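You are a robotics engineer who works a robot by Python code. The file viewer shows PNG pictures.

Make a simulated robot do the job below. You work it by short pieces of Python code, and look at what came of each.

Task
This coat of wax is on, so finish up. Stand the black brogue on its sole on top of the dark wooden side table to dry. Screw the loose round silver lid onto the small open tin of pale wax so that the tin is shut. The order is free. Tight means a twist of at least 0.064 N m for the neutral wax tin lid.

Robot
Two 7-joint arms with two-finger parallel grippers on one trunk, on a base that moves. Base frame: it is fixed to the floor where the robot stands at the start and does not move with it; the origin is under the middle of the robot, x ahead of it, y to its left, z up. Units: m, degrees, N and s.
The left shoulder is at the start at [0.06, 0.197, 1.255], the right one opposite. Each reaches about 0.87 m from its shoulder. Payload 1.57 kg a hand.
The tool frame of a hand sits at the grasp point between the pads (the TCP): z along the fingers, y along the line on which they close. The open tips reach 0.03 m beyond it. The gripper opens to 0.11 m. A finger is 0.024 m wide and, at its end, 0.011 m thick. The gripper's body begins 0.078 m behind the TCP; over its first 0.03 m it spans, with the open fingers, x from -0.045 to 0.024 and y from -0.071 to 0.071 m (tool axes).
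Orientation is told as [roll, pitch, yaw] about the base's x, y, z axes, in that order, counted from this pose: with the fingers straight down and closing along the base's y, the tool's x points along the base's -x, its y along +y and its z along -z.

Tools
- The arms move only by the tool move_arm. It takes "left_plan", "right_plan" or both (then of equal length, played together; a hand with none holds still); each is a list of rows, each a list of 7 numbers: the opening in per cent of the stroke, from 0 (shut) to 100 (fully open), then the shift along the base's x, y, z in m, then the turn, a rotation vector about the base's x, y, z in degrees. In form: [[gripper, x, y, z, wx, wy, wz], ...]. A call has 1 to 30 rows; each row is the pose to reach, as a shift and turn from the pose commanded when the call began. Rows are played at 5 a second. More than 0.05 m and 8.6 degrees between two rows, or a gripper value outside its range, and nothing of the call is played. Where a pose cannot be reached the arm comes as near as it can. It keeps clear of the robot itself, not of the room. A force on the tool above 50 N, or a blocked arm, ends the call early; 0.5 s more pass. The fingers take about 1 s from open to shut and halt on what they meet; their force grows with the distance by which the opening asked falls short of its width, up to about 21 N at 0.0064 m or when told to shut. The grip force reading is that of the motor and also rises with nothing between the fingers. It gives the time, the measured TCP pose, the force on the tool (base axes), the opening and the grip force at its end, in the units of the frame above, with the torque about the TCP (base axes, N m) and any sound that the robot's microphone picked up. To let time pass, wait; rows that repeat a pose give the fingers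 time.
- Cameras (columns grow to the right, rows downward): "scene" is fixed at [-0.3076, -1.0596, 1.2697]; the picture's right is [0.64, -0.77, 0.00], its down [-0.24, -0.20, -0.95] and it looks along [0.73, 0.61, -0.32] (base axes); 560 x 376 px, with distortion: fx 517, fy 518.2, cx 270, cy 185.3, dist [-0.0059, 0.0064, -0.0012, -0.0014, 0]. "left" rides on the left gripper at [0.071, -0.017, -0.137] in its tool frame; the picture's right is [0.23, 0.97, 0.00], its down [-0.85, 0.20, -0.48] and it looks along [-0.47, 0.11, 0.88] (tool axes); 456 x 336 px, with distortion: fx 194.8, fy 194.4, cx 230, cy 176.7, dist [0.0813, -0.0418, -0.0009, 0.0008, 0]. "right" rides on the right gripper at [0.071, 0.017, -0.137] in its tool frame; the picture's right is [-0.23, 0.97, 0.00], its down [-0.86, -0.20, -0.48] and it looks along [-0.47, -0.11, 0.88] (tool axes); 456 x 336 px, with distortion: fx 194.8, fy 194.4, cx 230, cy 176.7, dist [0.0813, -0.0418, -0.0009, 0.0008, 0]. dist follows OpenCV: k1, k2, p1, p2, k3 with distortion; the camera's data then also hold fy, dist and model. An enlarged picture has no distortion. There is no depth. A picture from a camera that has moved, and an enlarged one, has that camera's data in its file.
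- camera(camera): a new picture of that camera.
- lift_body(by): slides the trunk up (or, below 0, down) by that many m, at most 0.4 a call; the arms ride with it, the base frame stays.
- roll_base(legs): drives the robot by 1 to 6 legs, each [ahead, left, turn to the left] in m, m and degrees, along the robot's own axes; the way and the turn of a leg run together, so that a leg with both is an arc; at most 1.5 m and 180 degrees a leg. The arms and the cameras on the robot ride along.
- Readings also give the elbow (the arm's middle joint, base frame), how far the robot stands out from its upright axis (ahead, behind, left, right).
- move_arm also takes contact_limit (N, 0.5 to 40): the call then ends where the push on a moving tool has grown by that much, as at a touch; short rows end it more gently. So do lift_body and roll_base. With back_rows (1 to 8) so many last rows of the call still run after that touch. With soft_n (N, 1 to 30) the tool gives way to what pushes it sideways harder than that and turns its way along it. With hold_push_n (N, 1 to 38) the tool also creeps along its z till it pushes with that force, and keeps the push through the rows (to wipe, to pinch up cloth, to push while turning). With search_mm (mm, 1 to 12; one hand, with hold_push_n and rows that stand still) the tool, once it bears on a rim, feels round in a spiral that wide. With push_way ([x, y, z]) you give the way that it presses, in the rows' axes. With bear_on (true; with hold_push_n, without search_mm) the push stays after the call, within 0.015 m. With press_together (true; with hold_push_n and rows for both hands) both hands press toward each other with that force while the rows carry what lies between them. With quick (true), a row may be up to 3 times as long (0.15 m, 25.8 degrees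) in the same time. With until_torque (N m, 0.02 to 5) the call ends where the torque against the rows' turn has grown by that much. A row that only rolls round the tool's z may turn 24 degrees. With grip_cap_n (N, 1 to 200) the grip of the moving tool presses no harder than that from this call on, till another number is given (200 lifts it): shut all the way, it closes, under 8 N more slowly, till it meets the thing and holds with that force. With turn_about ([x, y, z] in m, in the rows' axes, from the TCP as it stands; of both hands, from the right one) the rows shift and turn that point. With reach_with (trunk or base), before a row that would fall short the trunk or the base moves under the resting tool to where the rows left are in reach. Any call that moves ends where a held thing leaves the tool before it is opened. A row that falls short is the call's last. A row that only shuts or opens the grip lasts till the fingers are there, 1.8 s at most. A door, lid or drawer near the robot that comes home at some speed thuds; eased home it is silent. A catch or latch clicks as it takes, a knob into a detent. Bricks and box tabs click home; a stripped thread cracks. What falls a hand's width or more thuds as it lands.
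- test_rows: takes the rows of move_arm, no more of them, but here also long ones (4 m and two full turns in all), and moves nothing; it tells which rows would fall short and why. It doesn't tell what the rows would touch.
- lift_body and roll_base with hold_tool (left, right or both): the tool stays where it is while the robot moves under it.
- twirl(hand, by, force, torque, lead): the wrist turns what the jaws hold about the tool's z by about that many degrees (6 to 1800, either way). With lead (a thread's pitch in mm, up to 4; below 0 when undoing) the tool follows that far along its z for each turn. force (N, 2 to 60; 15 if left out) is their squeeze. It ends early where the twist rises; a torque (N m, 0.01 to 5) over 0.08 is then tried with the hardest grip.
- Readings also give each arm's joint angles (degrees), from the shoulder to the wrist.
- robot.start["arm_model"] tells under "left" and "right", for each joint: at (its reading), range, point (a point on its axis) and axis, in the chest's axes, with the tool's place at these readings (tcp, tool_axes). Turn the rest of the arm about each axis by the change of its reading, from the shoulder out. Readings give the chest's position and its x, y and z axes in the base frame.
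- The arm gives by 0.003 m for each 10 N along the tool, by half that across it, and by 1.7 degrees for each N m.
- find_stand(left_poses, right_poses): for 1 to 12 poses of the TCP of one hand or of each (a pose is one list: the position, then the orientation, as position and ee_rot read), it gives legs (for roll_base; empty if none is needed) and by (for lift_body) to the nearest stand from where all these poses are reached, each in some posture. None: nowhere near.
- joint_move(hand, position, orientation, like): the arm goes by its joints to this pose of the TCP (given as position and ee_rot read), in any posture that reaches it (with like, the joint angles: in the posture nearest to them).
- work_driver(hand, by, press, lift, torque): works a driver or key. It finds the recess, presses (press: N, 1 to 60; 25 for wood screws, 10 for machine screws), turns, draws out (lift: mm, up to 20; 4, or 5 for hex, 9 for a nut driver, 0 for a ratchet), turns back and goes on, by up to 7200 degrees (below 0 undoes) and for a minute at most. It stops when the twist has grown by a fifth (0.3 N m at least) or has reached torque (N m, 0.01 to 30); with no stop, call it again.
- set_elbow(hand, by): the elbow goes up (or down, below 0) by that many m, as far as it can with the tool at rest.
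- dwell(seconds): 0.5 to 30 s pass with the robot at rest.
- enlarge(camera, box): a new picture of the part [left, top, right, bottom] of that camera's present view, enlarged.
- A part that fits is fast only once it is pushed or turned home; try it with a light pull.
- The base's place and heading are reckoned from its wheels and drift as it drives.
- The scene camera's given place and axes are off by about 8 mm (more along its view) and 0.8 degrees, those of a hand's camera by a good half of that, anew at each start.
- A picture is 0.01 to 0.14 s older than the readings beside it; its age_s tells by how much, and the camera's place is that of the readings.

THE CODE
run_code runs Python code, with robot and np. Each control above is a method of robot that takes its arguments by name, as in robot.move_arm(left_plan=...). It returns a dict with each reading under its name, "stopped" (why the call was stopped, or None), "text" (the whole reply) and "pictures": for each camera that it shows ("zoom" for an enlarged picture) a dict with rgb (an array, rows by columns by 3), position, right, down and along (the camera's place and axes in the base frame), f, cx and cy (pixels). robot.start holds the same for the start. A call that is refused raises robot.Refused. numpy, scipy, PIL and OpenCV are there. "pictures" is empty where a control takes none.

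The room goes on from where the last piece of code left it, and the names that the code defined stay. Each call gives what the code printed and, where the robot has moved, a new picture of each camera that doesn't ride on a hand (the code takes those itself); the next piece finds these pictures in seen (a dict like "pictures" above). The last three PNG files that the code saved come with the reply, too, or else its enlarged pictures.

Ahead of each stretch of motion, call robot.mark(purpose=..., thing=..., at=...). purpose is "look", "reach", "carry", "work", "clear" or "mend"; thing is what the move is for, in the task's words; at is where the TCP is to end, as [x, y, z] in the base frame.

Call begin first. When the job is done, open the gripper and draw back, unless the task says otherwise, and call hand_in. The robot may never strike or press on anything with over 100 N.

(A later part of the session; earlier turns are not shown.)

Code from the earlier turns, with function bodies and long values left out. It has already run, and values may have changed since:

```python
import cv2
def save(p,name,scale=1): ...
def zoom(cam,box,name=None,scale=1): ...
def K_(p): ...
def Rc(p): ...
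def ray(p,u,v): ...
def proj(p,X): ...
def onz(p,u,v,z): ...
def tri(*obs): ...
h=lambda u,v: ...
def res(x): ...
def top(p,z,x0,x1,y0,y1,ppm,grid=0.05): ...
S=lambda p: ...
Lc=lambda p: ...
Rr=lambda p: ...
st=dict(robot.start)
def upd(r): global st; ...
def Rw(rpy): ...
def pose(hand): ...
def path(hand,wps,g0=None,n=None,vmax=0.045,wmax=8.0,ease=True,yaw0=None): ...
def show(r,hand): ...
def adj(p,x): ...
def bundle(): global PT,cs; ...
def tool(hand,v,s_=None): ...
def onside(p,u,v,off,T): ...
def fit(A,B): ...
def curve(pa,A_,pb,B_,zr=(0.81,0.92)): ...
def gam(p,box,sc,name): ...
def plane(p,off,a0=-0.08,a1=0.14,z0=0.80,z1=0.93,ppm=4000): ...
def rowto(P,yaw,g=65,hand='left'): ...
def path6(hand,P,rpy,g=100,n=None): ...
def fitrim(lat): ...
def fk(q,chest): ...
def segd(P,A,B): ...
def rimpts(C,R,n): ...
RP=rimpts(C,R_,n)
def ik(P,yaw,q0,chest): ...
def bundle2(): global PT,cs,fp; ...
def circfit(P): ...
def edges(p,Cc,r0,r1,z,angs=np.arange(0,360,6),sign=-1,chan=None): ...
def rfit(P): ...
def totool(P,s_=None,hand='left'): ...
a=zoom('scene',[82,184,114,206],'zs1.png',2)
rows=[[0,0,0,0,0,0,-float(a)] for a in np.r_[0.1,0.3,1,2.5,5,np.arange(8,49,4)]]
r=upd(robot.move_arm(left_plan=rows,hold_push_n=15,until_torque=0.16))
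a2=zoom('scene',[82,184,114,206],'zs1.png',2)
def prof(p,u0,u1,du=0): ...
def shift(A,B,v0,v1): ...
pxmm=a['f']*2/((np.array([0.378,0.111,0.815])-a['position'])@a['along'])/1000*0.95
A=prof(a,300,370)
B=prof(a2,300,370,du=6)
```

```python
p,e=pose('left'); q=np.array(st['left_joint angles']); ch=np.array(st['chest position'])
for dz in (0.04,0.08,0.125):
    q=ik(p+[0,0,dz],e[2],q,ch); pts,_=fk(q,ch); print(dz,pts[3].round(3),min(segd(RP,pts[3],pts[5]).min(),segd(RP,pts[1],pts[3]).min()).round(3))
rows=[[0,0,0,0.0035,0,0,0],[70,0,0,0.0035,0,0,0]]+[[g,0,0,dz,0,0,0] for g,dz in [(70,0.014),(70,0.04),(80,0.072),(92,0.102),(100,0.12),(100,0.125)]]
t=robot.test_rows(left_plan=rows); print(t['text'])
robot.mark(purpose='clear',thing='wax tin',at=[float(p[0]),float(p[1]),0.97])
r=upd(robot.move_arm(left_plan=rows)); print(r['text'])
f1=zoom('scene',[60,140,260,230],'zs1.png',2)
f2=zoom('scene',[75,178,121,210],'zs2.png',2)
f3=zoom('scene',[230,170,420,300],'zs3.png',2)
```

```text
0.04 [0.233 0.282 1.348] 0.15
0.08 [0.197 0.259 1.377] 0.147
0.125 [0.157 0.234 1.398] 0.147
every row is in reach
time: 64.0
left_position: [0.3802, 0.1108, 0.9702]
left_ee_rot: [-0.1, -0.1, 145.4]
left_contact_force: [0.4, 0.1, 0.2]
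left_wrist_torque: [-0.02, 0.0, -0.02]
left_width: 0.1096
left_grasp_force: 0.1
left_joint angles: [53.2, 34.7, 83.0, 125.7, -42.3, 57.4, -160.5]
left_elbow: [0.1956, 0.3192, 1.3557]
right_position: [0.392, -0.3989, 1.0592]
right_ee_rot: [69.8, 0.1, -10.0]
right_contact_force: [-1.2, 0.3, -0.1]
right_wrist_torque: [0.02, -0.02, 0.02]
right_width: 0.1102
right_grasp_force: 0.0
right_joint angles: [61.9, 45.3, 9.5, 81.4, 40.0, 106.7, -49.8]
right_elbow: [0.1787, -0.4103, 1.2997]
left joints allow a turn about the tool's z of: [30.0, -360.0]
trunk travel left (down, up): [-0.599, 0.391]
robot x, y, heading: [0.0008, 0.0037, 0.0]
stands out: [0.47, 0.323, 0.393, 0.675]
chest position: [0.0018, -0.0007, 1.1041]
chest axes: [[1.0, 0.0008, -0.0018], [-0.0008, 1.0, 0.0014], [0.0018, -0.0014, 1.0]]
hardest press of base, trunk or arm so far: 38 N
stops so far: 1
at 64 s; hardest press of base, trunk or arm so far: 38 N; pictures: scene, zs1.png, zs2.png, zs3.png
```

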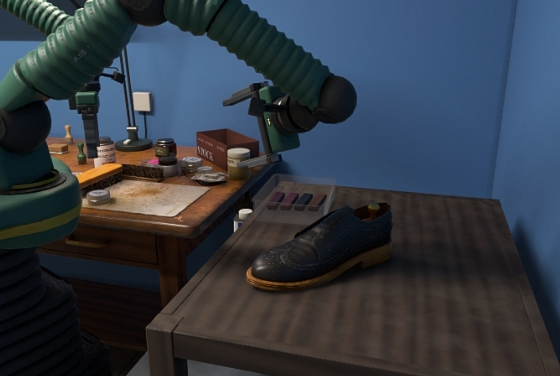

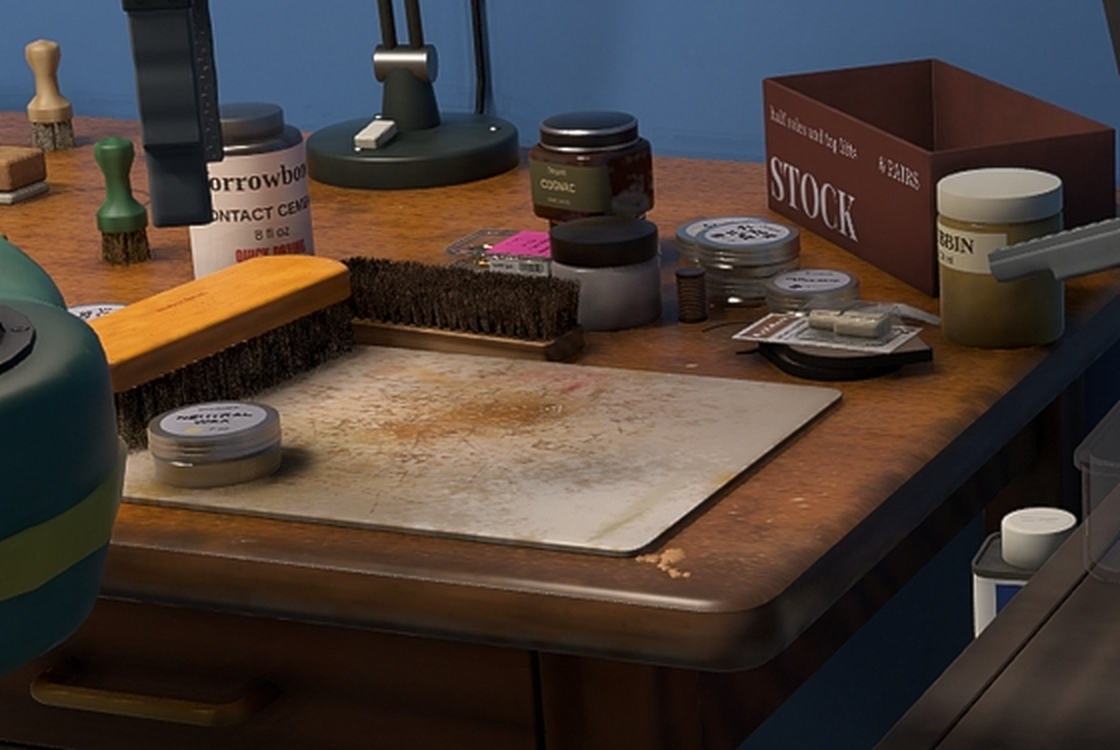

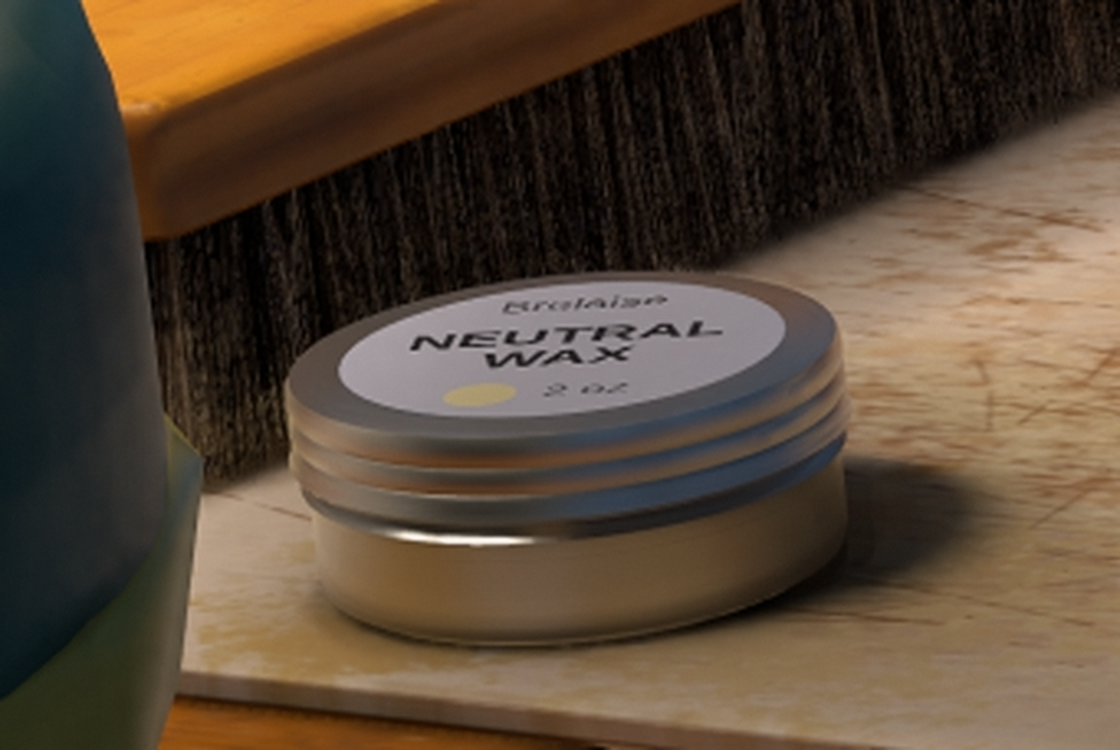

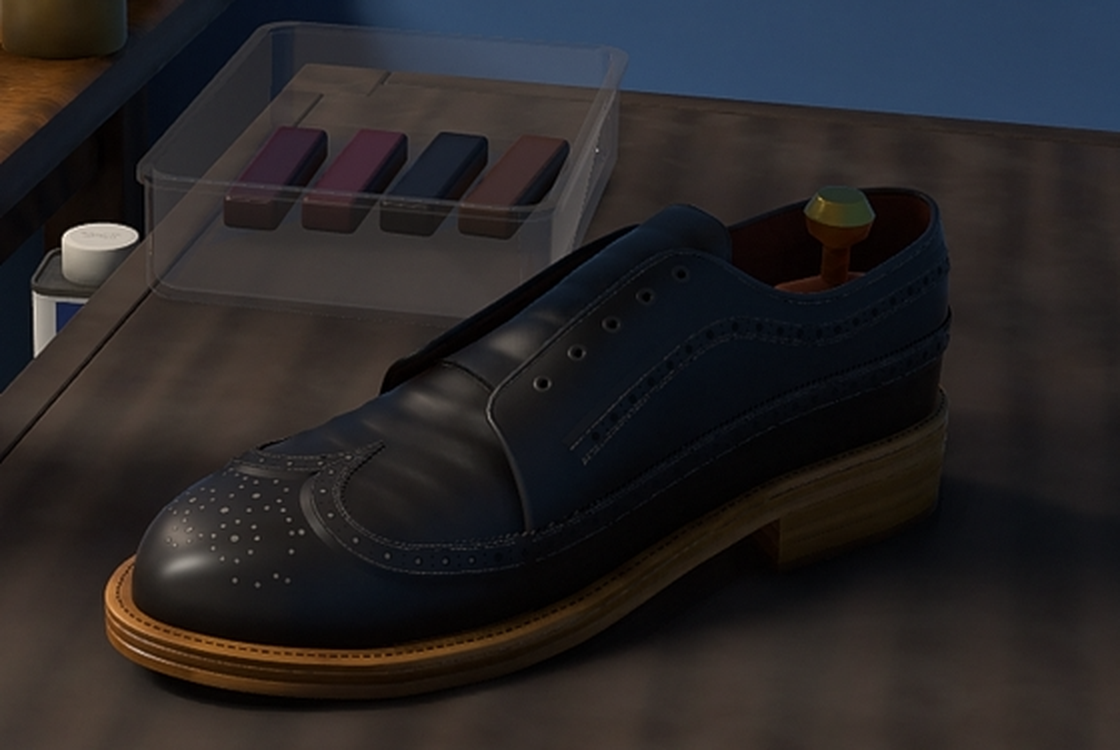

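Request:
hand_in()

```text
Handed in.
```

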